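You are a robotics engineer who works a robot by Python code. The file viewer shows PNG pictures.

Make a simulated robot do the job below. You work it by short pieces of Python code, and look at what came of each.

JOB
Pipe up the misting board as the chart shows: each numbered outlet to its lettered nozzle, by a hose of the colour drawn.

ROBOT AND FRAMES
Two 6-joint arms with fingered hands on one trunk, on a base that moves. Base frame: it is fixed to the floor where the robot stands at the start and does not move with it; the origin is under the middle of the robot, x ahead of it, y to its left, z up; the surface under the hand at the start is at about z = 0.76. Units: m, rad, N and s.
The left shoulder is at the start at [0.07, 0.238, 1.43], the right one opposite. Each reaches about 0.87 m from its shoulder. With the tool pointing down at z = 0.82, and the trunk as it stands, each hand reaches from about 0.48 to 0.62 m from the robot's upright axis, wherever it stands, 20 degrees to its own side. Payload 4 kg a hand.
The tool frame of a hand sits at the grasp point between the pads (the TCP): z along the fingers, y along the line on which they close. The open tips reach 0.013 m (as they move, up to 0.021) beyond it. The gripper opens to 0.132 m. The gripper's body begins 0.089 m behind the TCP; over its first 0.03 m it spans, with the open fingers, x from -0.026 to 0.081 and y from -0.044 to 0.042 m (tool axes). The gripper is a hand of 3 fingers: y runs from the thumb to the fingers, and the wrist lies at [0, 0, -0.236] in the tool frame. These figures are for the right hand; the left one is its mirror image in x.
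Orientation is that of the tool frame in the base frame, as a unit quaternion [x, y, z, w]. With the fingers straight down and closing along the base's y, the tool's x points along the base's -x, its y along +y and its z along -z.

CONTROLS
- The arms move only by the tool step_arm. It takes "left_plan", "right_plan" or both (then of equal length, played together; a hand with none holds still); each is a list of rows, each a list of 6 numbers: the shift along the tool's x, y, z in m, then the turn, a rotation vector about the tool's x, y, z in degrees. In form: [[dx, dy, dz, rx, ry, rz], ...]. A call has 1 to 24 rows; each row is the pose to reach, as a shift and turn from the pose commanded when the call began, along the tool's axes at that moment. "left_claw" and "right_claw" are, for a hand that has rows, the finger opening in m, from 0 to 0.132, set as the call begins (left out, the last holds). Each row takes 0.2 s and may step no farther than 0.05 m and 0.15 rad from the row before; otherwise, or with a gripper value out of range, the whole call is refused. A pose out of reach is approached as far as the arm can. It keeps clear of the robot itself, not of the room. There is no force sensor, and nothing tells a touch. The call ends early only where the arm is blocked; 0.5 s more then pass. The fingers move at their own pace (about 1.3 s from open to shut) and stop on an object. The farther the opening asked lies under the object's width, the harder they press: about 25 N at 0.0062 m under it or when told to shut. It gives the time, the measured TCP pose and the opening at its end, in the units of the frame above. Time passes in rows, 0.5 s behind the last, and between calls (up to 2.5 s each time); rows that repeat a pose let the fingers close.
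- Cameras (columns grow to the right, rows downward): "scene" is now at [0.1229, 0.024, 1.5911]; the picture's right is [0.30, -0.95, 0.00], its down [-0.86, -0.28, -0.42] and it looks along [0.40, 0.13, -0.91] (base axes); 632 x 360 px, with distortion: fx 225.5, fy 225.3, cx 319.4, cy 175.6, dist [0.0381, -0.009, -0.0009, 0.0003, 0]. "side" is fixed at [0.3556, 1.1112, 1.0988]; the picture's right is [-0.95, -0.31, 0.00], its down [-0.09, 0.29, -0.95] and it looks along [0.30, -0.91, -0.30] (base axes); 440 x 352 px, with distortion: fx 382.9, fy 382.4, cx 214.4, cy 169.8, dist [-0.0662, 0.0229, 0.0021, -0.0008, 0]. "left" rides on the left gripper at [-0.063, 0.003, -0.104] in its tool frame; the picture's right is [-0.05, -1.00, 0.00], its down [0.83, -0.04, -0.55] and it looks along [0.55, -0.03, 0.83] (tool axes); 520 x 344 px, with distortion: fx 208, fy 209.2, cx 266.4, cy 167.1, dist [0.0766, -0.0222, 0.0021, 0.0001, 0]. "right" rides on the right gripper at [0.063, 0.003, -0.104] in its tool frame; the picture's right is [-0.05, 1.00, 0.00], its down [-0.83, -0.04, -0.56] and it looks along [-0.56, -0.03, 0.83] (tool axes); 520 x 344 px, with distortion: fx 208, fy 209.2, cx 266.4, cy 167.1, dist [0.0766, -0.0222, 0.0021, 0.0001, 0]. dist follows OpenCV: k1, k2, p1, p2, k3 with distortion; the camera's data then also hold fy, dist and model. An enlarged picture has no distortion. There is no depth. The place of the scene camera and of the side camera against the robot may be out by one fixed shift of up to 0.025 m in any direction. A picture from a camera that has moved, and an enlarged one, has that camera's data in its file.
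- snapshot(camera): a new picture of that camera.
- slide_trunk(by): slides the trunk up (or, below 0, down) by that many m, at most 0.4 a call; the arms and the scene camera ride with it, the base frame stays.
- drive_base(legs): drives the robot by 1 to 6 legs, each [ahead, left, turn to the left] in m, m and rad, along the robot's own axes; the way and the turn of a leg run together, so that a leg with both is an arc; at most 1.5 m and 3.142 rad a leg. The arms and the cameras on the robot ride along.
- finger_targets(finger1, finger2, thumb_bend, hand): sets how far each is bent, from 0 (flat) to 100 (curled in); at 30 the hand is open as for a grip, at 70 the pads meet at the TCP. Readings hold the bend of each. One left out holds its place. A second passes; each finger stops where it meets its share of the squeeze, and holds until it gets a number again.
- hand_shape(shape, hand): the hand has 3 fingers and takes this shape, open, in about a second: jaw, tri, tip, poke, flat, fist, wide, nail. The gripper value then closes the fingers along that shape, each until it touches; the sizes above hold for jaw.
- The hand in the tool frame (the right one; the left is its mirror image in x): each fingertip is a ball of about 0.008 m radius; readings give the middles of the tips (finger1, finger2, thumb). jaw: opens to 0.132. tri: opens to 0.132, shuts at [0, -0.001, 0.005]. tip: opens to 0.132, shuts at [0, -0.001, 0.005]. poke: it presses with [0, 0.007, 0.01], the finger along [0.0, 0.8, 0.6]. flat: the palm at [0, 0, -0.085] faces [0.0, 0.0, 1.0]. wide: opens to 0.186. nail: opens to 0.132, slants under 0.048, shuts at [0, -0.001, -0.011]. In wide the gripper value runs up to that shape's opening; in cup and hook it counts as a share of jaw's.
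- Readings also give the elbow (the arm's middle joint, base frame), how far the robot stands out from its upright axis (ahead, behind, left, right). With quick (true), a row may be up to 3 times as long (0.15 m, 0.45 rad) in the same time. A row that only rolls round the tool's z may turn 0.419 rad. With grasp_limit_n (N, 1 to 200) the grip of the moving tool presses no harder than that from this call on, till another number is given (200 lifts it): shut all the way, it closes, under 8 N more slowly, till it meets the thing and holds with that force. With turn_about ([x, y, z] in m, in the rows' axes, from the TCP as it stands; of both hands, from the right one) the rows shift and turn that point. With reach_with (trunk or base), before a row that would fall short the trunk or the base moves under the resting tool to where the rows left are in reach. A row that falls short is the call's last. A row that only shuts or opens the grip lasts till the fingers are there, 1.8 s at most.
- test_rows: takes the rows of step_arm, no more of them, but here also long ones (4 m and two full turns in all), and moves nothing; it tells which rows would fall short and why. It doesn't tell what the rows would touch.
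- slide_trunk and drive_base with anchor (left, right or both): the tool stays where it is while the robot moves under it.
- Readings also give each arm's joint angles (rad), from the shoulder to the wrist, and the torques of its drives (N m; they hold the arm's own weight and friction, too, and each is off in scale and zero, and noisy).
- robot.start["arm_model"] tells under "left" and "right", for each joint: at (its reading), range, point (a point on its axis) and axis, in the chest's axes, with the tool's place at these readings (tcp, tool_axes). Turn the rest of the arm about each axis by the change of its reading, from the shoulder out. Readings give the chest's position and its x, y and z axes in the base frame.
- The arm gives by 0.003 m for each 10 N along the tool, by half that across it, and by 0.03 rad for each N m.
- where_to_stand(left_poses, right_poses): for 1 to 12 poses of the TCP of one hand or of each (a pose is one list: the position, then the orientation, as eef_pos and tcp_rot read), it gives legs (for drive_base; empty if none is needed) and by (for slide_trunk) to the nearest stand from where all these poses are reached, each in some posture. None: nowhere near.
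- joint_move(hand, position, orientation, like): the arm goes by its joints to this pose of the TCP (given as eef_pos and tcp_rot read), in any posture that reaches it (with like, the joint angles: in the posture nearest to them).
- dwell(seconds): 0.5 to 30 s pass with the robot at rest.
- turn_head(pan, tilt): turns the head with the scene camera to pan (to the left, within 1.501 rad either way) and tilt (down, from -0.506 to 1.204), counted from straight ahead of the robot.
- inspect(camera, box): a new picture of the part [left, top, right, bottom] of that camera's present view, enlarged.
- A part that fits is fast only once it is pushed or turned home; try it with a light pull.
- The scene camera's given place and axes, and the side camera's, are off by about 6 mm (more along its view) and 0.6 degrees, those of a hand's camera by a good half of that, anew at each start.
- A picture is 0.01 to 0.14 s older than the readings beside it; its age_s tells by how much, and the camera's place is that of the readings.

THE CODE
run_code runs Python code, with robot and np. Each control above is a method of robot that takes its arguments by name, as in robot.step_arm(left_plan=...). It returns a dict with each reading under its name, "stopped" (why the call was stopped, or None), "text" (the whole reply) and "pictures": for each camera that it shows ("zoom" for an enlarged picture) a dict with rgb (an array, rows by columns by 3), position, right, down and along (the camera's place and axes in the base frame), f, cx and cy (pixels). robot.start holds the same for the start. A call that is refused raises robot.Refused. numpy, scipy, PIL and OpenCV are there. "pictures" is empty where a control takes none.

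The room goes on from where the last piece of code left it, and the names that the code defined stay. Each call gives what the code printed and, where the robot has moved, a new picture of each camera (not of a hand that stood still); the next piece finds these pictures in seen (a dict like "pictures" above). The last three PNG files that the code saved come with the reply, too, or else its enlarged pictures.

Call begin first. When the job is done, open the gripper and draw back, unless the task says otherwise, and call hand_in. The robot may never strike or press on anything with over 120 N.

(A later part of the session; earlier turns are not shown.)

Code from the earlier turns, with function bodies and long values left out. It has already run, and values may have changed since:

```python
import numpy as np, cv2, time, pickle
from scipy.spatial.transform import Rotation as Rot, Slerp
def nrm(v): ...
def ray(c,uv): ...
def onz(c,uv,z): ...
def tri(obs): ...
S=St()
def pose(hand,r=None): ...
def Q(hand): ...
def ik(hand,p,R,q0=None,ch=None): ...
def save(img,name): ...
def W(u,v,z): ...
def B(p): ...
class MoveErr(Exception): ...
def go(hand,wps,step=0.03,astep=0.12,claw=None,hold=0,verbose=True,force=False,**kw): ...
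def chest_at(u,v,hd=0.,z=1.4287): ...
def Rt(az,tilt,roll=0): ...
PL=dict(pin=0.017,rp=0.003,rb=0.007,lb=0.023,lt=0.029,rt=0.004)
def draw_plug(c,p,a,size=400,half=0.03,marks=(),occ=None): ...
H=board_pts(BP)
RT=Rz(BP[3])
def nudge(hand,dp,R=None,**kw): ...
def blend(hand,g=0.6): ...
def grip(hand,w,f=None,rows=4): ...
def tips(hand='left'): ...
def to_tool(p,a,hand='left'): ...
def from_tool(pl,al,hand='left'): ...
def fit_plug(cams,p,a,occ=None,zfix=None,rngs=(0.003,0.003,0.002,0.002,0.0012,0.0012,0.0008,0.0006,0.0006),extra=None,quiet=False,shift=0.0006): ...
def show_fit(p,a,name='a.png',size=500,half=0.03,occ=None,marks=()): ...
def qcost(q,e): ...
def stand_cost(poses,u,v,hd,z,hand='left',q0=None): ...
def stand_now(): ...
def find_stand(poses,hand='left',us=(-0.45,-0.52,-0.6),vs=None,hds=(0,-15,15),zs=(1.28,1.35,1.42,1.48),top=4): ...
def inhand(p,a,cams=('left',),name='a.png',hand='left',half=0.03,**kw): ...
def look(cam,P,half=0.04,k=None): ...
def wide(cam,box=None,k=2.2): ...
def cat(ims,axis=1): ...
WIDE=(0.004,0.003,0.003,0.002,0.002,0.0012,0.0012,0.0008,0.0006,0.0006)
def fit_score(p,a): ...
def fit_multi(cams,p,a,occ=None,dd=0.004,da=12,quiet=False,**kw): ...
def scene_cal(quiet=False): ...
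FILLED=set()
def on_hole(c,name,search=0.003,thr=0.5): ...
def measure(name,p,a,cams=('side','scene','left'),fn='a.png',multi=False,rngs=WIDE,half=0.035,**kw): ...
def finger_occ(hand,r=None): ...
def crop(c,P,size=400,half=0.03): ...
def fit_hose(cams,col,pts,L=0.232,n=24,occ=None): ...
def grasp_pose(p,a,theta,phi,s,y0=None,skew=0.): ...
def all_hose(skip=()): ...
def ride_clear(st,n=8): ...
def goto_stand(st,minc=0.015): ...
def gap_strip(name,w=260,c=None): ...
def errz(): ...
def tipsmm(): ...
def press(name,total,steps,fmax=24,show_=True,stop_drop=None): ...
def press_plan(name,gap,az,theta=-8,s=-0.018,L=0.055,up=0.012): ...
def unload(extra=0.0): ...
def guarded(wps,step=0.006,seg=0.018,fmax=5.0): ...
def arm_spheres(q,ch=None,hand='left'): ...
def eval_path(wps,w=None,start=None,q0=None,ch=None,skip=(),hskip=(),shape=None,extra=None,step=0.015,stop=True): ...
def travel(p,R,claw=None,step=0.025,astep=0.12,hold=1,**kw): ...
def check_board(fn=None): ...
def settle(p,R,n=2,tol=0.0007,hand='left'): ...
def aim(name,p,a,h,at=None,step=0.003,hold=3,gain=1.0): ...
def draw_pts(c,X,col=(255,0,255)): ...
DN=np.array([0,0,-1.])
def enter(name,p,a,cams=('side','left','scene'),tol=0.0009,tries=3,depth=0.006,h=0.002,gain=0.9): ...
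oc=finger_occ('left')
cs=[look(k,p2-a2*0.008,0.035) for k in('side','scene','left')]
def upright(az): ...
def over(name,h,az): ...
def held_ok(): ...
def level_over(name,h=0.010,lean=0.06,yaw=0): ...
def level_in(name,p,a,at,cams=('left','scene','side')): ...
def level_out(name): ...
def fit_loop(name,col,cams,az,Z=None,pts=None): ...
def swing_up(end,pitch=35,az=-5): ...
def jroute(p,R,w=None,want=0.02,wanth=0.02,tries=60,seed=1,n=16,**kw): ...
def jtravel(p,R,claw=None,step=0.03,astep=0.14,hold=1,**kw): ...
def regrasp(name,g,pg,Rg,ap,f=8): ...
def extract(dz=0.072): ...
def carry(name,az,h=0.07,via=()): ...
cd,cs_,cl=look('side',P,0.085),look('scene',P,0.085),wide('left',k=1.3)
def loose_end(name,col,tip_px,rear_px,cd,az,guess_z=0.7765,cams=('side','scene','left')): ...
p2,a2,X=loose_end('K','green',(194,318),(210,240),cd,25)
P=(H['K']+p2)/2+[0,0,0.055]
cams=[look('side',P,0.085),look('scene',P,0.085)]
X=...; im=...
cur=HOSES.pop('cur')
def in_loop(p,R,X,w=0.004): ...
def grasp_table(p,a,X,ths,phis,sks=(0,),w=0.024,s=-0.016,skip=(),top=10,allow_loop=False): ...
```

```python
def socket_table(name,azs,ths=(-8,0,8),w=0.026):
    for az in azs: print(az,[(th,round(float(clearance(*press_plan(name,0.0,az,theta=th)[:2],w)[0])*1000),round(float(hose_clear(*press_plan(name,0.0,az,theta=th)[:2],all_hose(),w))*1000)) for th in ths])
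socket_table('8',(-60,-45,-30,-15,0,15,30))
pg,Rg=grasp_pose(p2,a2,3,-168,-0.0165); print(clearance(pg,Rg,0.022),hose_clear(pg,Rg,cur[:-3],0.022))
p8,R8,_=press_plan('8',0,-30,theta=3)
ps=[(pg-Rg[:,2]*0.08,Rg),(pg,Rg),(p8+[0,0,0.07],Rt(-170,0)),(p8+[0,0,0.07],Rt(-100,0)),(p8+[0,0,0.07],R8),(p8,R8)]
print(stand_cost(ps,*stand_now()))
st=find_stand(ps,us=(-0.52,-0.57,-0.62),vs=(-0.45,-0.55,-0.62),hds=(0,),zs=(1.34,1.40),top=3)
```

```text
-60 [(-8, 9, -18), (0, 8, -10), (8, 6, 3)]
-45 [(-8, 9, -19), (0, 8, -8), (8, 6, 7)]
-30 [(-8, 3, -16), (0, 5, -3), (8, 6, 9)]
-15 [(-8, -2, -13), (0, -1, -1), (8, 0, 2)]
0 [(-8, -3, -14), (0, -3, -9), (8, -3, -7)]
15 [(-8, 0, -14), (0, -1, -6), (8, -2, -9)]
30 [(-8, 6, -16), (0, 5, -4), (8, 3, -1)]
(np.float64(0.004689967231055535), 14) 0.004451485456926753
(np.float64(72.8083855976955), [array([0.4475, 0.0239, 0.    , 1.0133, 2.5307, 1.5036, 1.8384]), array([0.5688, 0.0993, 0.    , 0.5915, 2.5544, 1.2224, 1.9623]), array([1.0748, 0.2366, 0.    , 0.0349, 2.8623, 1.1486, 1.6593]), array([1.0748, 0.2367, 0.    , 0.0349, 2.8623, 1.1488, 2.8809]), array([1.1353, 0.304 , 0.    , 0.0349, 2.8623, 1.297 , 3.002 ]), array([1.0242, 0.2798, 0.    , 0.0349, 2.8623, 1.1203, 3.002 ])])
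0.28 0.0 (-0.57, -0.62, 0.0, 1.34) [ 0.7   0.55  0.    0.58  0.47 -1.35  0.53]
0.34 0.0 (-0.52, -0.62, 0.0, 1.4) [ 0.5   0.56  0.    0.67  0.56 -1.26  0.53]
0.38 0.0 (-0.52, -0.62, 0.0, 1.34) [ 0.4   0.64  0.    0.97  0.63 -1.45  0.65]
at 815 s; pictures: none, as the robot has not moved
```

```python
G_=grasp_table(p2,a2,cur,(3,6,9),(-180,-174,-168,-162),sks=(0,-5,-10),w=0.022,s=-0.0165,top=4,allow_loop=True)
o=G_[0]; pg,Rg=o[7:9]
ps=[(pg-Rg[:,2]*0.08,Rg),(pg,Rg),(p8+[0,0,0.07],Rt(-170,0)),(p8+[0,0,0.07],Rt(-100,0)),(p8+[0,0,0.07],R8),(p8,R8)]
st=(-0.52,-0.57,0,1.37); print(stand_cost(ps,*st))
HOSES['cur']=cur
go('left',(W(-0.19,-0.05,0.98),Rt(-35,25)),step=0.025,verbose=False)
print(ride_clear(st)); goto_stand(st)
travel(pg-Rg[:,2]*0.08,Rg,claw=0.022,hold=2)
scene_cal(quiet=True)
oc=finger_occ('left'); cs=[look(k,p2,0.03) for k in('side','scene','left')]
p2,a2=fit_plug(cs,p2,a2,occ=oc,rngs=WIDE,shift=0.0008); show_fit(p2,a2,'a.png',size=330,occ=oc)
```

```text
0 th 3 phi -168 skew 0 clear 4.7 own 0.7 others 26.8 loop 1 z [-0.02  0.59 -0.81] y [ 0.21 -0.79 -0.58]
1 th 3 phi -168 skew -5 clear 5.6 own 1.4 others 25.2 loop 1 z [-0.01  0.52 -0.85] y [ 0.21 -0.83 -0.51]
2 th 3 phi -168 skew -10 clear 6.6 own 1.3 others 23.8 loop 1 z [ 0.01  0.45 -0.9 ] y [ 0.21 -0.88 -0.43]
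3 th 6 phi -168 skew -10 clear 7.1 own 1.0 others 21.0 loop 1 z [-0.04  0.43 -0.9 ] y [ 0.22 -0.88 -0.43]
(np.float64(69.74566796070746), [array([0.107 , 0.0907, 0.    , 1.5698, 2.597 , 1.6819, 1.7165]), array([0.1264, 0.1859, 0.    , 1.3224, 2.6925, 1.4745, 1.8122]), array([0.4651, 0.2606, 0.    , 1.1577, 2.8623, 1.7318, 1.5821]), array([0.4649, 0.2607, 0.    , 1.1581, 2.8623, 1.732 , 2.8038]), array([1.1403, 0.3804, 0.    , 0.0349, 2.8623, 1.5109, 3.002 ]), array([1.0247, 0.3432, 0.    , 0.0349, 2.8623, 1.3332, 3.002 ])])
Traceback (most recent call last):
  File "code173", line 6, in <module>
    go('left',(W(-0.19,-0.05,0.98),Rt(-35,25)),step=0.025,verbose=False)
    ~~^^^^^^^^^^^^^^^^^^^^^^^^^^^^^^^^^^^^^^^^^^^^^^^^^^^^^^^^^^^^^^^^^^
MoveErr: left unreachable err 0.0011 margin 0.514 jump 0.26 q [-0.6383  1.5709  0.      1.672   1.8664 -0.5802  0.8111]
at 815 s; pictures: none, as the robot has not moved
```

```python
def stand_cost(poses,u,v,hd,z,hand='left',q0=None):
    ch=chest_at(u,v,hd,z); tot=0; qs=[]; q=None
    for p,R in poses:
        if q is None:
            cands=[ik(hand,p,R,[0.1,0.3,0,1.4,0.5,-1.2,q7],ch) for q7 in(-2,-0.7,0.7,2)]
            q,e,m=min(cands,key=lambda t:qcost(t[0],t[1])+(20 if abs(t[0][4])>2.2 else 0))
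        else: q,e,m=ik(hand,p,R,q,ch)
        tot=max(tot,qcost(q,e)); qs.append(q)
    return tot,qs
c,qs=stand_cost(ps,*st); print(c); print(np.round(qs,2))
travel(W(-0.21,-0.2,0.97),Rt(-60,12))
print(ride_clear(st)); goto_stand(st)
travel(pg-Rg[:,2]*0.08,Rg,claw=0.022,hold=2)
scene_cal(quiet=True)
oc=finger_occ('left'); cs=[look(k,p2,0.03) for k in('side','scene','left')]
p2,a2=fit_plug(cs,p2,a2,occ=oc,rngs=WIDE,shift=0.0008); show_fit(p2,a2,'a.png',size=330,occ=oc)
```

```text
9.318202212491187e-07
[[ 0.11  0.09  0.    1.57 -0.54 -1.68 -1.43]
 [ 0.13  0.19  0.    1.32 -0.45 -1.47 -1.33]
 [ 0.35  0.61  0.    1.25  0.57 -1.65 -1.58]
 [ 0.35  0.61  0.    1.25  0.57 -1.65 -0.36]
 [ 0.31  0.64  0.    1.28  0.64 -1.61  0.83]
 [ 0.34  0.55  0.    1.05  0.56 -1.43  0.73]]
route try 0 clear 116.2 hoses 70.1 qc 0.00 [-0.1   0.74  0.    1.97  0.9  -1.61  0.81]
left B [-0.2089 -0.2001  0.9702] err mm [ 1.1 -0.1  0.2] deg [-0.17  0.03  0.04] w 0.0344 q [-0.1   0.75  0.    1.98  0.91 -1.61  0.82]
[np.float64(0.09469089206695366), np.float64(0.0863308294395003)]
base B [-0.5183 -0.5688] hd 0.03
chest z 1.3721
route try 0 clear 31.7 hoses 22.7 qc 0.00 [ 0.13  0.08  0.    1.54 -0.55 -1.67 -1.42]
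left B [-0.0713 -0.1622  0.8698] err mm [-0.3 -0.1 -0.6] deg [-0.01 -0.02  0.04] w 0.0211 q [ 0.12  0.08  0.    1.56 -0.56 -1.68 -1.43]
plug B [-0.0721 -0.1046  0.7874] axis [ 0.037  0.566 -0.823] inl [(59, 67), (38, 53), (13, 52)] shift [[-0.1, 0.1], [-0.3, -0.5]]
at 826 s; pictures: scene, right, left, side, a.png
```

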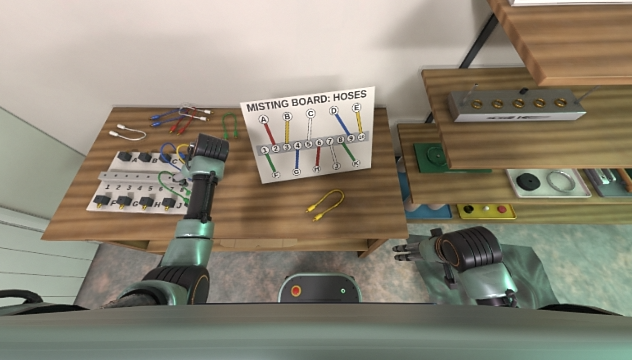

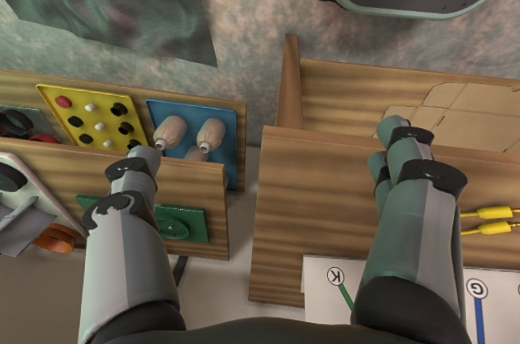

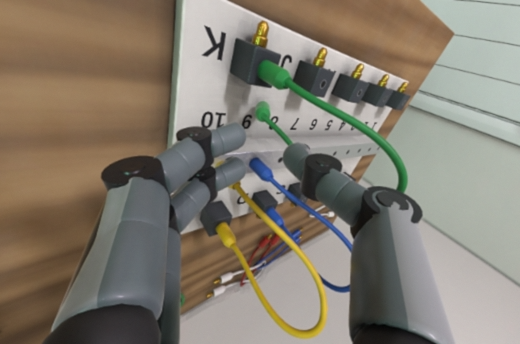

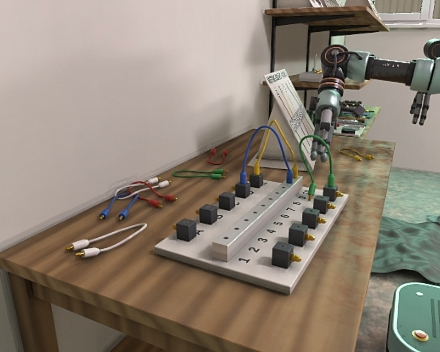

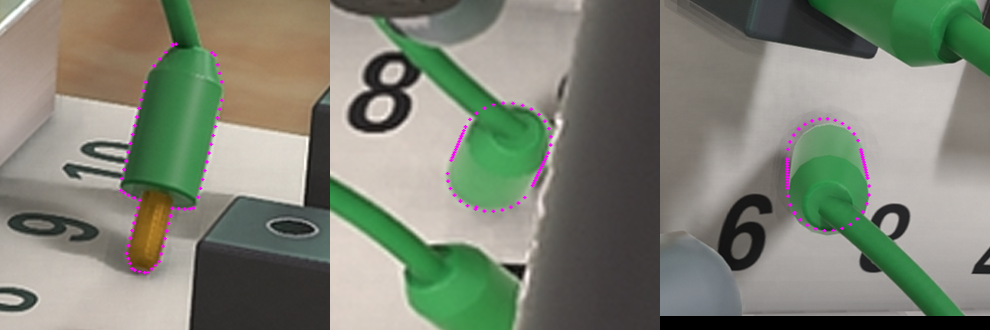

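```python
def take_loose(p,a,th,ph,sk=0,s=-0.0165,f=6,cams=('side','scene','left')):
    pg,Rg=grasp_pose(p,a,th,ph,s,skew=sk); y0=(Rg.T@(p+a*s-pg))[1]
    go('left',(pg-Rg[:,2]*0.03,Rg),step=0.01,hold=2,verbose=False); settle(pg-Rg[:,2]*0.03,Rg,n=1)
    nudge('left',Rg[:,2]*0.03,step=0.007,hold=3,verbose=False)
    for i in range(2):
        oc=finger_occ('left'); cs=[look(k,p-a*0.008,0.035) for k in cams]
        p,a=fit_plug(cs,p,a,occ=oc,rngs=WIDE,shift=0.0008); pl,al=to_tool(p,a); off=pl+al*s-[0,y0,0.0045]; print('off',np.round(off*1000,1),al)
        if np.linalg.norm(off)<0.0016 or i==1: break
        nudge('left',pose('left')[1]@np.clip(off,-0.006,0.006),step=0.003,hold=3,verbose=False)
    ims=[draw_plug(c_,p,a,330,occ=oc) for c_ in S.fc]
    if np.linalg.norm(off)>0.004: save(cat(ims),'a.png'); raise MoveErr('not centred')
    grip('left',0,f=f,rows=8); blend('left',0.5)
    nudge('left',[0,0,0.016],step=0.005,hold=2,verbose=False); print(tipsmm())
    p,a=from_tool(pl,al); p,a=inhand(p,a,cams=cams,name=None,rngs=WIDE)
    save(cat([cat(ims),cat([draw_plug(c_,p,a,330,occ=finger_occ('left')) for c_ in S.fc])],0),'a.png'); return p,a
p,a=take_loose(p2,a2,4,-168,-3)
```

```text
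plug B [-0.0728 -0.1035  0.7884] axis [ 0.066  0.583 -0.81 ] inl [(37, 52), (11, 45), (34, 58)] shift [[-1.3, -0.3], [-1.5, -1.0]]
off [-0.3  1.5 -0.7] [ 0.1061 -0.0603  0.9925]
plug B [-0.0729 -0.103   0.7884] axis [ 0.066  0.581 -0.811] inl [(36, 51), (16, 48), (28, 58)] shift [[-0.4, -0.2], [-0.4, -0.1]]
off [-0.1 -1.8 -1.4] [ 0.1053 -0.0582  0.9927]
grip 0.0037 [69.0, 70.0, 69.0] [[-12.7, 9.8, 5.1], [12.5, 9.5, 5.3], [-0.3, -10.5, 4.0]]
[[-12.7, 9.8, 5.1], [12.5, 9.5, 5.3], [-0.3, -10.5, 4.0]]
plug B [-0.0739 -0.1043  0.8033] axis [ 0.061  0.645 -0.762] inl [(45, 49), (4, 23), (21, 31)] shift [[0.2, 0.2], [0.2, -0.5]]
tool p [ 0.9  0.4 20.2] a [ 0.1177 -0.1375  0.9835] theta 10.4 z at x=0: 12.4
tips s [-17.7 -14.5 -14.6] r [13.7 15.1 13. ]
at 835 s; pictures: scene, left, side, a.png
```

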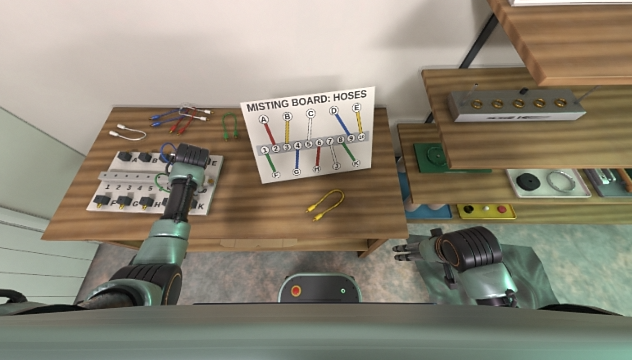

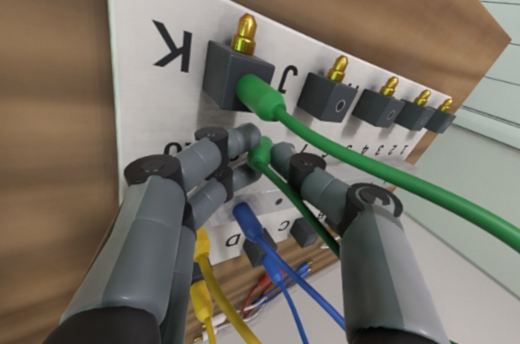

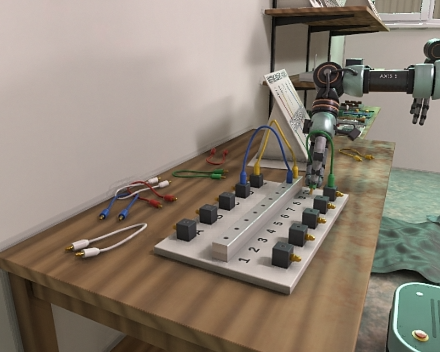

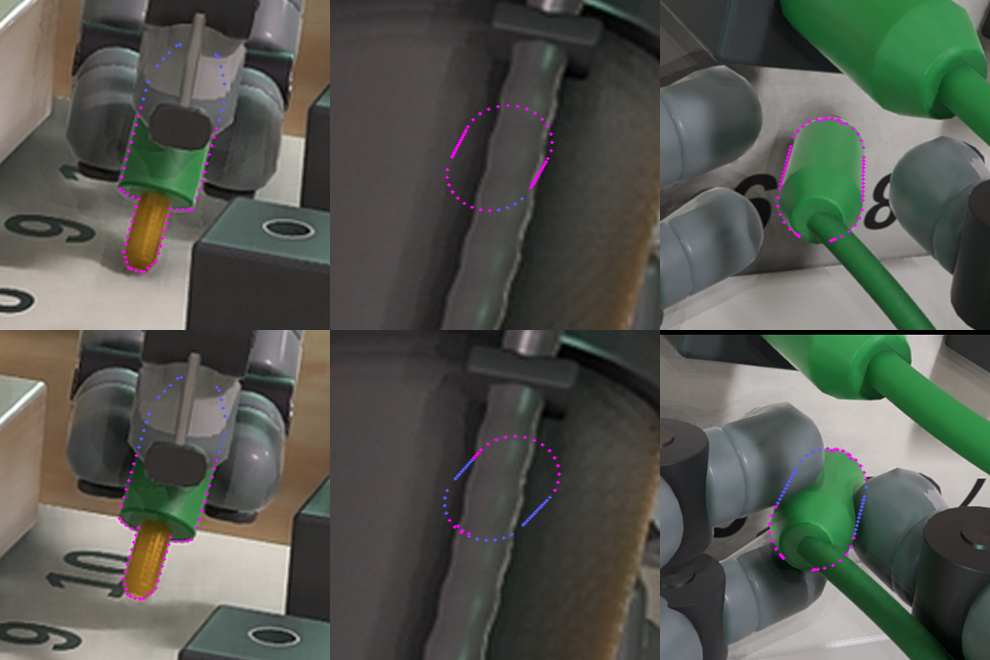

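```python
_finger_occ0=finger_occ
def finger_occ(hand,r=None):
    oc=_finger_occ0(hand,r)
    if hand=='left': oc=oc+[(s[:3],s[3]*0.85) for s in arm_spheres(Q('left'),None)]
    return oc
HOSES.pop('cur',None)
Ra=S.cmd['left'][1]; Rb=upright(-165); Rm_=Slerp([0,1],Rot.from_matrix([Ra,Rb]))(0.5).as_matrix()
w=[(W(-0.07,-0.105,0.855),Rm_),(W(-0.06,-0.085,0.885),Rb),(W(-0.05,-0.07,0.89),upright(-120)),(W(-0.04,-0.06,0.89),upright(-75)),(W(-0.035,-0.06,0.885),upright(-35))]
print(eval_path(w,w=0.004)); ims=[]
for part in (w[:2],w[2:4],w[4:]):
    print(guarded(part,step=0.012,seg=0.03)); ims.append(look('side',W(-0.06,-0.09,0.89),0.1)['rgb'])
save(cat(ims),'a.png'); print(tipsmm())
```

```text
{'c': np.float64(0.012047894234227596), 'hc': np.float64(0.004442421992697685), 'qc': 0, 'q': array([ 0.1491,  0.7063,  0.    ,  1.3948,  0.6806, -1.4049,  0.8035]), 'n': 26}
0.0021388769934497336
0.0029694218817597757
0.0026448938537002586
[[-12.7, 9.8, 5.1], [12.5, 7.2, 5.8], [-0.3, -10.5, 4.0]]
at 857 s; pictures: scene, left, side, a.png
```

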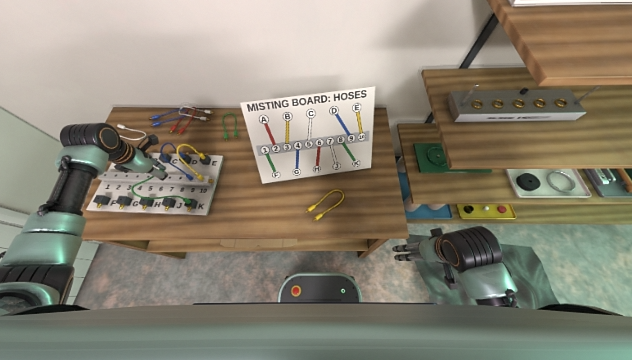

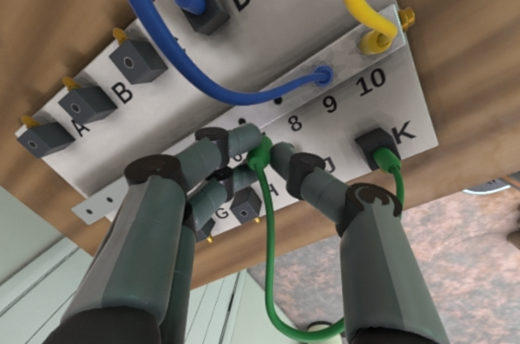

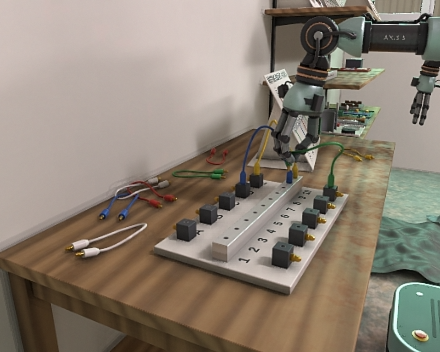

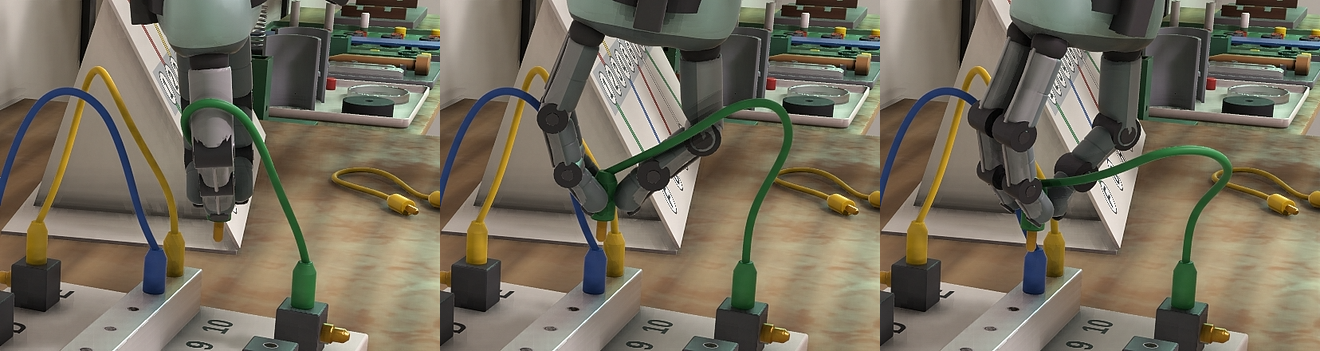

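```python
p,a=from_tool(S.pl,S.al); p,a=inhand(p,a,cams=('side','scene','left'),name=None,rngs=WIDE)
pb,Rb=over('8',0.010,-35); w=[(pb+RT@np.array([-0.008,0.006,0.012]),Rb),(pb,Rb)]
print(eval_path(w+[over('8',-0.014,-35)],w=0.004))
go('left',w,step=0.008,hold=3,verbose=False)
p,a=from_tool(S.pl,S.al); p,a,e=measure('8',p,a,cams=('side','scene','left'),fn=None)
g,p,a=enter('8',p,a,cams=('side','scene','left'),depth=0.007)
```

```text
plug B [-0.0319 -0.0592  0.8633] axis [ 0.009 -0.004 -1.   ] inl [(43, 45), (15, 21), (18, 31)] shift [[-0.0, -0.4], [0.1, 0.1]]
tool p [ 1.6  0.7 20.2] a [ 0.1094 -0.1321  0.9852] theta 9.9 z at x=0: 6.2
tips s [-17.6 -13.9 -14.7] r [14.2 13.3 13.3]
{'c': np.float64(0.004575384817081525), 'hc': np.float64(-0.0010409330724347235), 'qc': 0, 'q': array([ 0.2224,  0.5576,  0.    ,  1.2014,  0.5397, -1.3058,  0.7238]), 'n': 6}
plug B [-0.0202 -0.0715  0.8315] axis [-0.045  0.218 -0.975] inl [(22, 48), (1, 11), (3, 35)] shift [[0.0, -0.0], [-0.0, -0.0]]
tip-hole mm [-2.3   6.11 11.73] tilt 12.9 holes [4, 6, 1]
plug B [-0.0174 -0.0764  0.8234] axis [ 0.032 -0.047 -0.998] inl [(20, 39), (19, 25), (3, 27)] shift [[0.1, 0.0], [-0.1, 0.0]]
tip-hole mm [ 1.53 -2.51  3.27] tilt 3.3 holes [4, 5, 0]
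plug B [-0.0183 -0.0749  0.8187] axis [ 0.019 -0.073 -0.997] inl [(23, 36), (17, 28), (2, 26)] shift [[0.0, -0.1], [-0.0, -0.0]]
tip-hole mm [ 0.48 -1.37 -1.4 ] tilt 4.3 holes [4, 3, 0]
plug B [-0.0186 -0.0746  0.8237] axis [ 0.044 -0.023 -0.999] inl [(19, 36), (25, 27), (3, 28)] shift [[-0.0, 0.0], [-0.0, -0.0]]
tip-hole mm [ 0.5  -0.31  3.61] tilt 2.9 holes [4, 5, 0]
lag change 5.5 [[-12.7, 9.8, 5.1], [12.5, 7.2, 5.8], [0.1, -10.2, 2.6]]
8 gap mm 12.82 axis [ 0.023 -0.057 -0.998] xy [0.  1.1] [(23, 28), (16, 19), (0, 28)]
slip in hand mm [ 0.6  1.  -0.4]
at 865 s; pictures: scene, left, side, a.png
```

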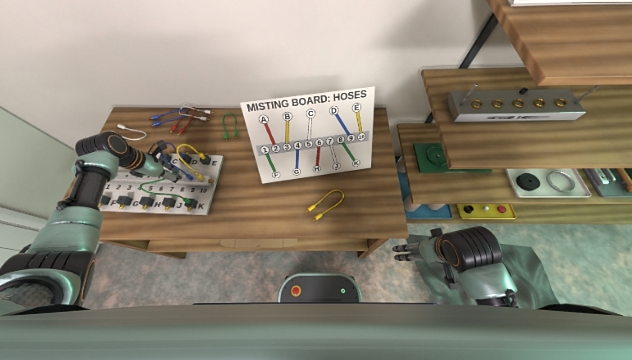

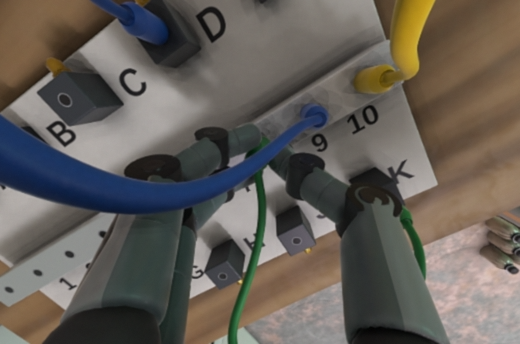

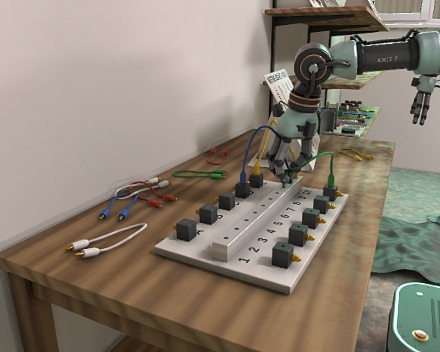

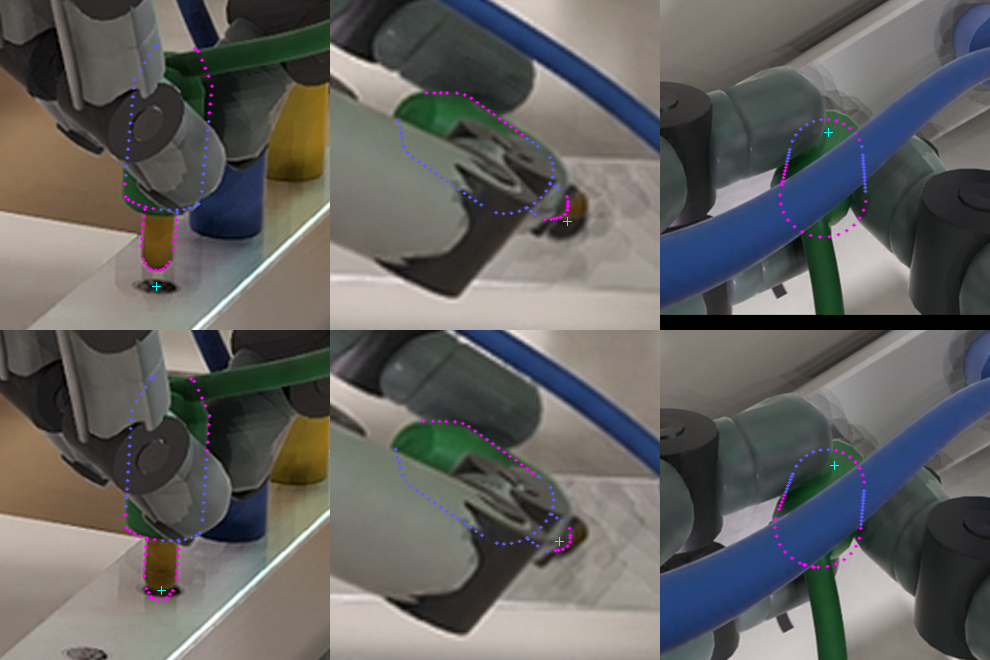

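```python
def finger_occ(hand,r=None):
    oc=_finger_occ0(hand,r)
    if hand=='left':
        oc=oc+[(s[:3],s[3]*0.85) for s in arm_spheres(Q('left'),None)]
        for k,X in HOSES.items():
            if k!='cur': oc=oc+[(x,0.0045) for x in X]
    return oc
def measure(name,p,a,cams=('side','scene','left'),fn='a.png',multi=False,rngs=WIDE,half=0.035,sp=0.002,sa=0.02,**kw):
    oc=finger_occ('left'); cs=[];ns=[]; p_,a_=from_tool(S.pl,S.al)
    for k in cams:
        c,n=on_hole(look(k,(p+H[name])/2,0.035),name); cs.append(c); ns.append(n)
    ex=lambda P,A: np.r_[(P-p_)/sp,(A-a_)/sa]*1.5
    p,a=fit_plug(cs,p,a,occ=oc,rngs=rngs[2:],shift=0.0003,extra=ex,quiet=True,**kw)
    e=p+a*PL['pin']-H[name]
    print('tip-hole mm',np.round(e@RT*1000,2),'axis',np.round(a@RT,3)[:2],'vs hand',np.round((p-p_)@RT*1000,1),S.inl,ns)
    if fn: show_fit(p,a,fn,occ=oc,marks=[H[name]],half=half)
    return p,a,e
def enter(name,p,a,cams=('side','left','scene'),tol=0.0009,tries=3,depth=0.007,h=0.0025,gain=0.8):
    for i in range(tries):
        p,a=aim(name,p,a,h,DN if i==0 else None,gain=1 if i==0 else gain)
        p,a,e=measure(name,p,a,cams=cams,fn=None)
        if np.linalg.norm(e[:2])<tol: break
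    ims=[draw_plug(c_,p,a,330,occ=finger_occ('left'),marks=[H[name]]) for c_ in S.fc]
    if np.linalg.norm(e[:2])>0.0018: save(cat(ims),'a.png'); raise MoveErr('not aligned')
    z0=errz(); zt=pose('left')[0][2]
    nudge('left',np.r_[-e[:2]*0.6,-e[2]-depth],step=0.002,hold=3,verbose=False)
    g=p[2]-H[name][2]-(zt-pose('left')[0][2]); print('lag change',round((errz()-z0)*1000,1),'gap by the hand',round(g*1000,1),tipsmm())
    save(cat([cat(ims),cat([gap_strip(name,330)]+[crop(look(k,H[name]+[0,0,0.01],0.035),H[name]+[0,0,0.01],330) for k in cams[1:]])],0),'a.png')
    return g,p,a
nudge('left',[0,0,0.012],step=0.004,hold=2,verbose=False)
S.pl,S.al=np.array([0.0016,0.0007,0.0202]),nrm([0.1094,-0.1321,0.9852])
p,a=from_tool(S.pl,S.al); print(a@RT); p,a=aim('8',p,a,0.008,DN)
p,a=from_tool(S.pl,S.al); p,a,e=measure('8',p,a)
```

```text
[ 0.0269 -0.1491 -0.9885]
tip-hole mm [0.6  0.69 9.13] axis [0.033 0.008] vs hand [0.7 1.6 1.9] [(27, 42), (2, 13), (2, 8)] [4, 6, 1]
at 867 s; pictures: scene, left, side, a.png
```

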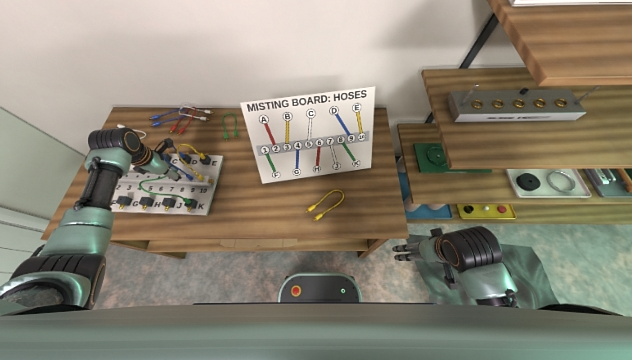

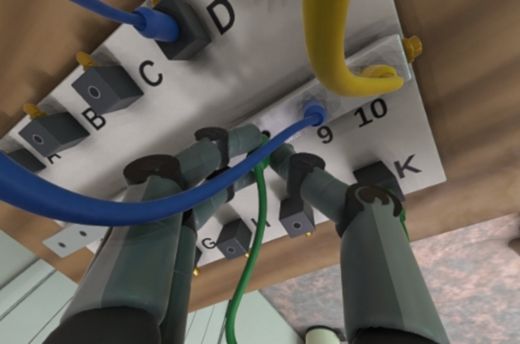

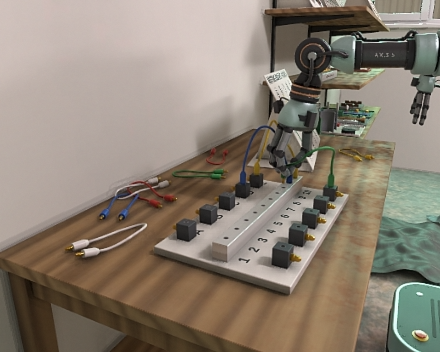

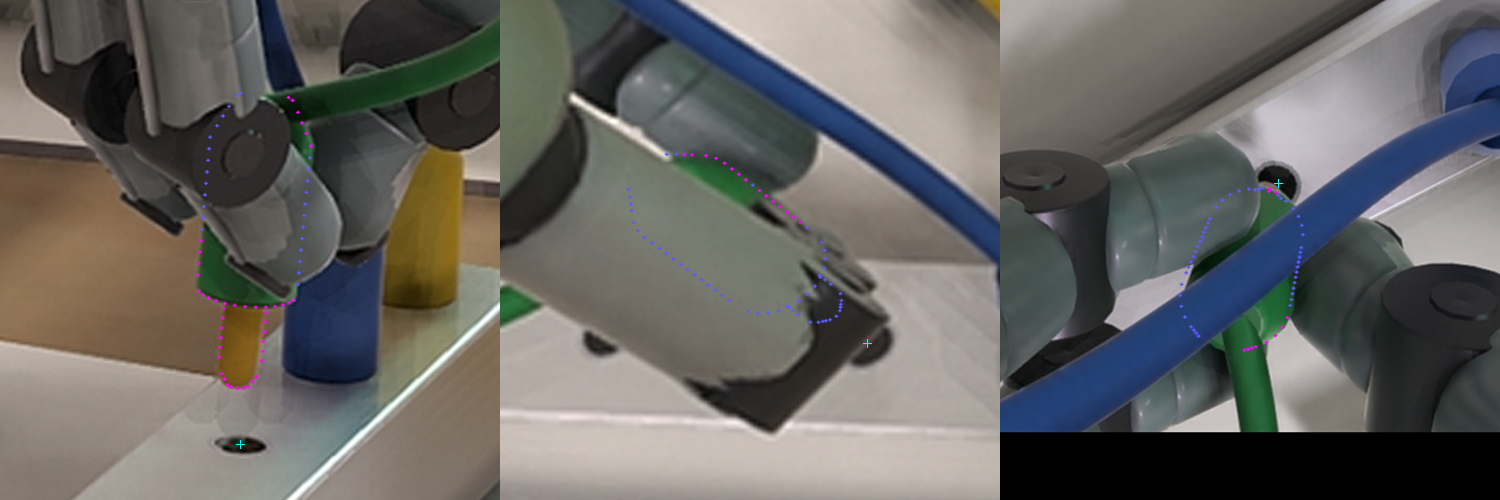

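```python
a=nrm(a+RT@np.array([0.012,0,0])); S.pl,S.al=to_tool(p,a)
g,p,a=enter('8',p,a,cams=('side','left','scene'))
```

```text
tip-hole mm [-0.17  0.15  2.48] axis [0.014 0.01 ] vs hand [ 0.4 -1.  -1.2] [(41, 45), (8, 14), (0, 5)] [4, 0, 5]
lag change 0.7 gap by the hand 7.7 [[-12.7, 9.8, 5.1], [12.5, 7.2, 5.8], [0.9, -10.0, 4.4]]
at 870 s; pictures: scene, left, side, a.png
```

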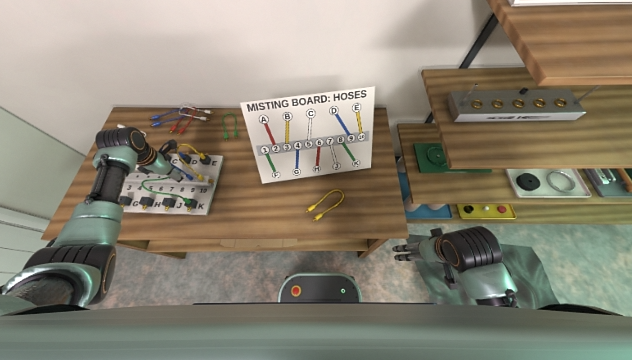

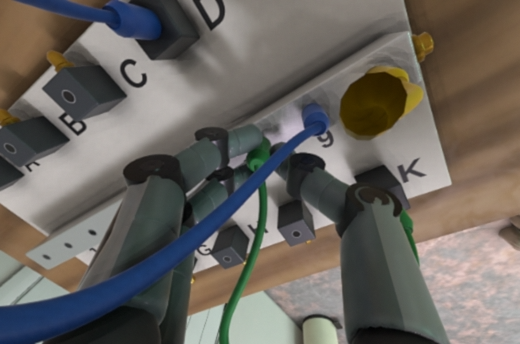

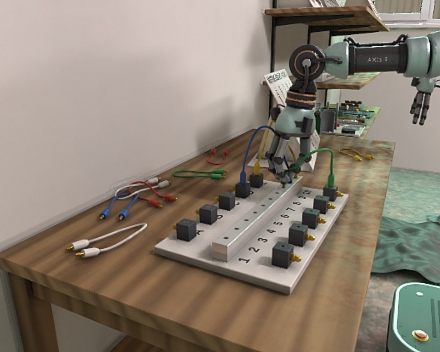

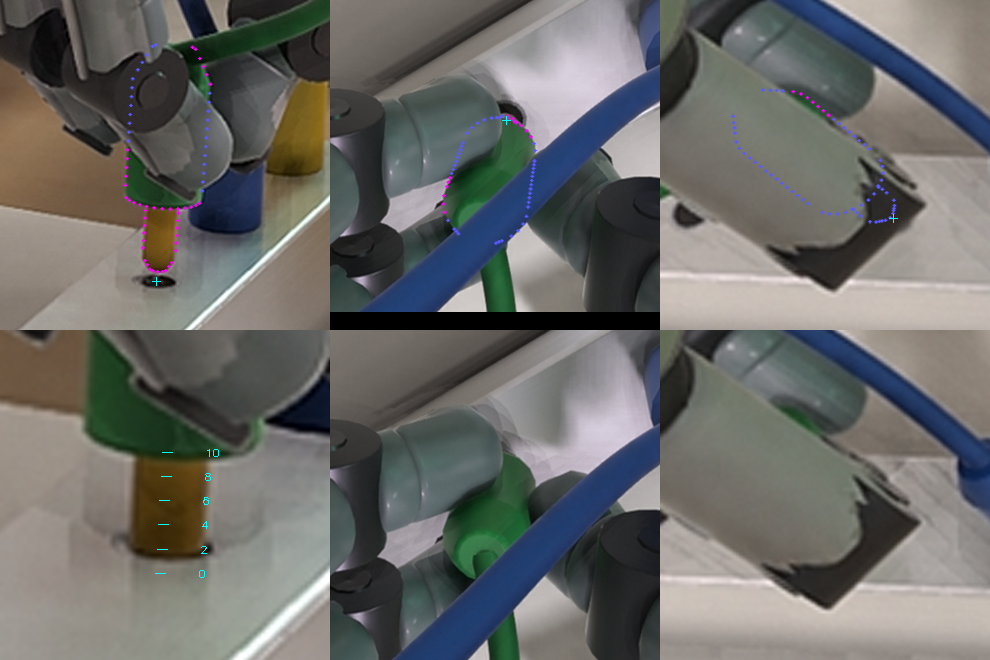

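```python
def seat(name,gap,cams=('side','left','scene'),want=0.0155,f=14,total=0.015,steps=5):
    """gap: as read from the gap picture"""
    if gap>0.0065: nudge('left',[0,0,-(gap-0.0055)],step=0.002,hold=2,verbose=False)
    ims=[gap_strip(name,200)]; zt=np.min(tips('left')[:,2])-H[name][2]; print('tips above top',np.round((tips('left')[:,2]-H[name][2])*1000,1),'lag',round(errz()*1000,1))
    if zt<0.0065+want-0.001:
        grip('left',0.014,rows=4); blend('left',0.3); zt=np.min(tips('left')[:,2])-H[name][2]
        nudge('left',[0,0,0.0065+want+0.001-zt],step=0.003,hold=2,verbose=False); ims.append(gap_strip(name,200))
        print('tips above top',np.round((tips('left')[:,2]-H[name][2])*1000,1))
    grip('left',0,f=f,rows=5)
    ims+=press(name,total,steps,fmax=20); save(cat(ims),'b.png')
    print('lag',round(errz()*1000,1),'tips above top',np.round((tips('left')[:,2]-H[name][2])*1000,1))
seat('8',0.0095)
```

```text
tips above top [22.2 19.2 19.7] lag 2.9
grip 0.015 [66.0, 66.0, 65.0] [[-11.8, 15.3, 5.4], [11.8, 13.9, 4.8], [0.0, -16.4, 4.3]]
tips above top [26.7 25.  23.7]
grip 0.002 [69.0, 71.0, 69.0] [[-12.5, 9.8, 6.1], [11.6, 6.5, 4.5], [0.6, -8.9, 3.5]]
  down 1.2 mm  F [ 0.6 -1.6 -5.7] [[-12.5, 9.8, 6.1], [11.7, 6.6, 5.3], [0.6, -8.9, 3.5]]
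  down 3.1 mm  F [ 2.7 -0.5 -9.1] [[-11.9, 10.1, 5.5], [12.1, 7.4, 3.8], [0.2, -9.4, 3.3]]
  down 2.4 mm  F [  2.7  -2.5 -12.2] [[-11.9, 10.1, 5.5], [12.1, 7.4, 3.8], [0.2, -9.4, 3.3]]
  down 5.4 mm  F [  3.4  -2.  -15.4] [[-11.9, 10.1, 5.5], [12.1, 7.4, 3.8], [-0.2, -8.1, 3.4]]
  down 9.2 mm  F [  4.6  -1.3 -15.6] [[-11.9, 10.1, 5.5], [12.1, 7.0, 3.2], [-0.2, -8.1, 3.4]]
lag 5.6 tips above top [17.  16.9 16.2]
at 882 s; pictures: scene, left, side, b.png
```

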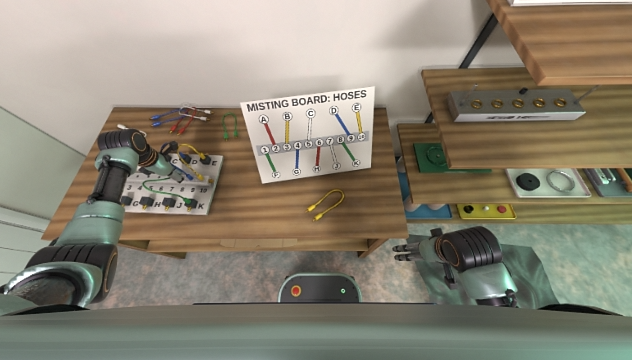

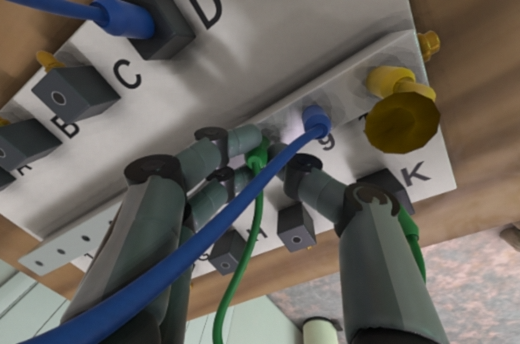

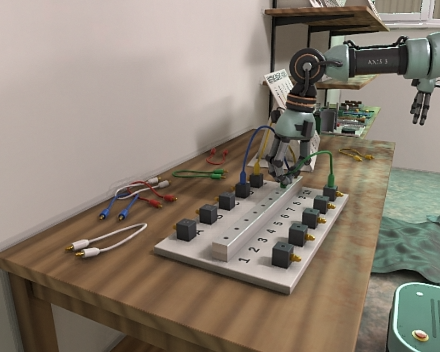

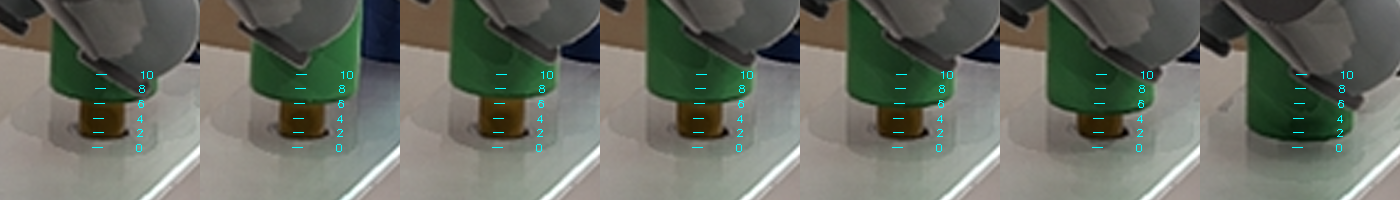

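```python
nudge('left',[0,0,-0.003],step=0.001,hold=2,verbose=False); i0=gap_strip('8',200)
def rise(name,w=0.026,dxy=(0,0),up=0.12):
    unload(); grip('left',w,rows=5); blend('left',0.5); FILLED.add(name); p0,R0=S.cmd['left']; d=RT@np.array([dxy[0],dxy[1],0])
    wps=[(p0+[0,0,0.025],R0),(p0+d*0.6+[0,0,0.06],R0),(p0+d+[0,0,up],R0)]
    r=eval_path(wps,skip=(name,)); print('clear %.1f hoses %.1f qc %.1f'%(r['c']*1000,min(r['hc'],1)*1000,r['qc']))
    if r['c']<0.001 or r['qc']>=50: raise MoveErr('bad path')
    print('lag',guarded(wps,step=0.01,seg=0.02))
rise('8',dxy=(0.0,0.03))
cd=wide('side',[200,110,350,230],k=3); cs_=look('scene',H['8']+[-0.01,0,0.04],0.13); cl=wide('left',k=1.3)
save(cat([cat([cd['rgb'],cs_['rgb'],cl['rgb']]),cat([i0]+[gap_strip(n,200) for n in ('8','K','9','D','E')])],0),'a.png'); print(cd['rgb'].shape,cs_['rgb'].shape)
_=check_board()
```

```text
grip 0.0264 [62.0, 62.0, 62.0] [[-11.8, 20.8, 4.1], [12.3, 20.4, 4.4], [-0.4, -21.8, 4.2]]
clear 8.6 hoses 4.8 qc 0.0
lag 0.002257958403022054
(360, 449, 3) (357, 632, 3)
board shift [-14.   20.1] turn -2.64 [(12, [0.0, -0.0])]
at 893 s; pictures: scene, left, side, a.png
```

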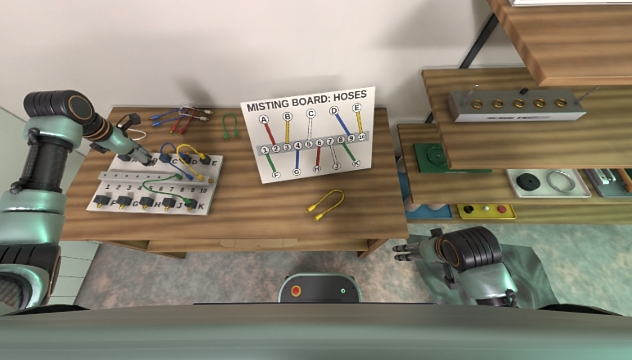

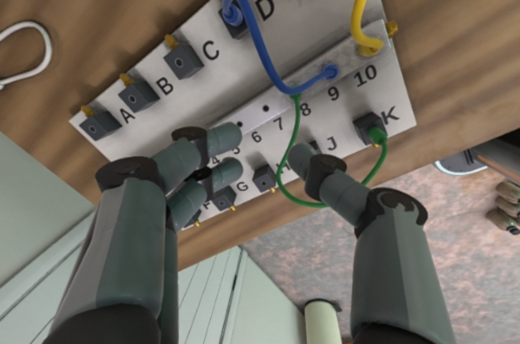

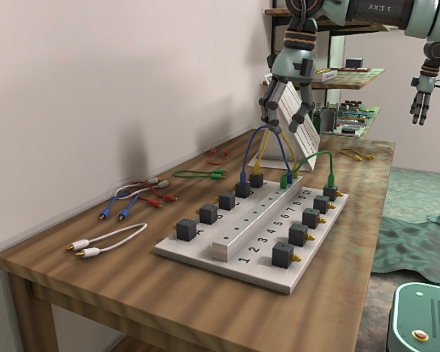

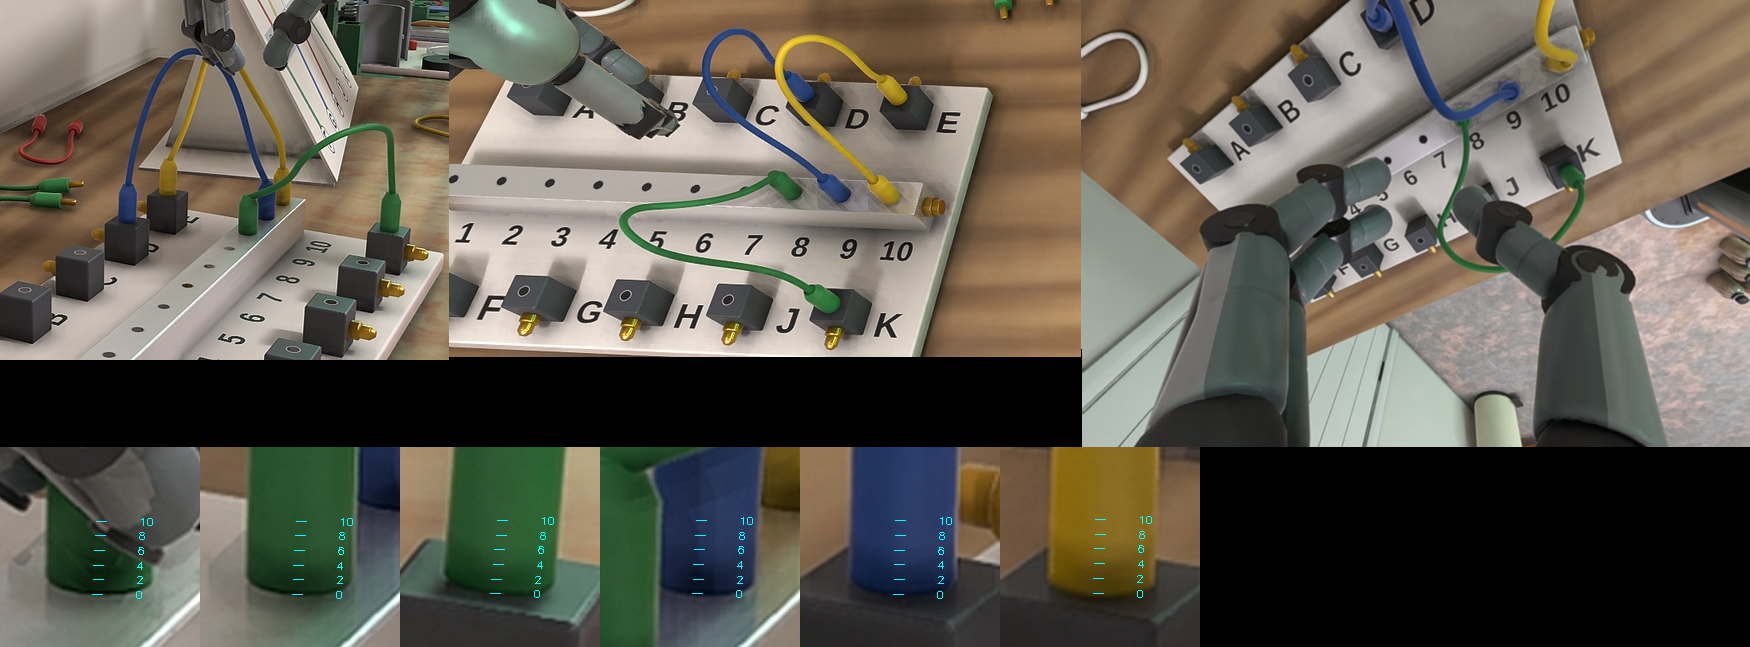

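```python
def arch2(n1,n2,col,cams,pts): return fit_hose(cams,col,[H[n1]+[0,0,0.028]]+list(pts)+[H[n2]+[0,0,0.028]],occ=_finger_occ0('left'))
q1=tri([(cd,(388,135)),(cs_,(690-449,262))])[0]; q2=tri([(cd,(345,132)),(cs_,(624-449,220))])[0]; q3=tri([(cd,(295,172)),(cs_,(700-449,202))])[0]
print(B(q1),B(q2),B(q3))
HOSES['8']=arch2('K','8','green',[cd,cs_,cl],[H['K']+[0,0.004,0.055],q1,q2,q3]); print(np.round(B(HOSES['8'][::6]),3))
save(cat([draw_pts(c,all_hose()) for c in (cd,cs_,cl)]),'a.png')
pg,Rg,ap=press_plan('K',0,-90,theta=-8,s=-0.016)
for az in (-90,-120,-150): 
    x=press_plan('K',0,az,theta=-8,s=-0.016); print(az,clearance(x[0],x[1],0.028,skip=('K',)),hose_clear(x[0],x[1],all_hose(),0.028))
print(stand_cost([ap[0],(pg,Rg)],*stand_now()))
```

```text
[-0.1106 -0.0785  0.8892] [-0.0884 -0.0352  0.9006] [-0.0553 -0.0515  0.8636]
[[-0.109 -0.127  0.834]
 [-0.107 -0.114  0.862]
 [-0.109 -0.091  0.884]
 [-0.107 -0.063  0.897]
 [-0.092 -0.036  0.899]
 [-0.069 -0.023  0.883]
 [-0.055 -0.041  0.862]
 [-0.038 -0.062  0.845]]
-90 (np.float64(0.007298649726933662), 0) 0.014804176804401244
-120 (np.float64(0.005915770646770873), 15) 0.014804176804401286
-150 (np.float64(0.008808139729032619), 15) 0.01430481264820502
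(np.float64(0.8150784872654805), [array([ 0.0007,  0.5637,  0.    ,  1.9961,  0.4605, -1.9519,  0.138 ]), array([-0.0451,  0.5205,  0.    ,  1.5911,  0.3815, -1.54  , -0.0325])])
at 893 s; pictures: a.png
```

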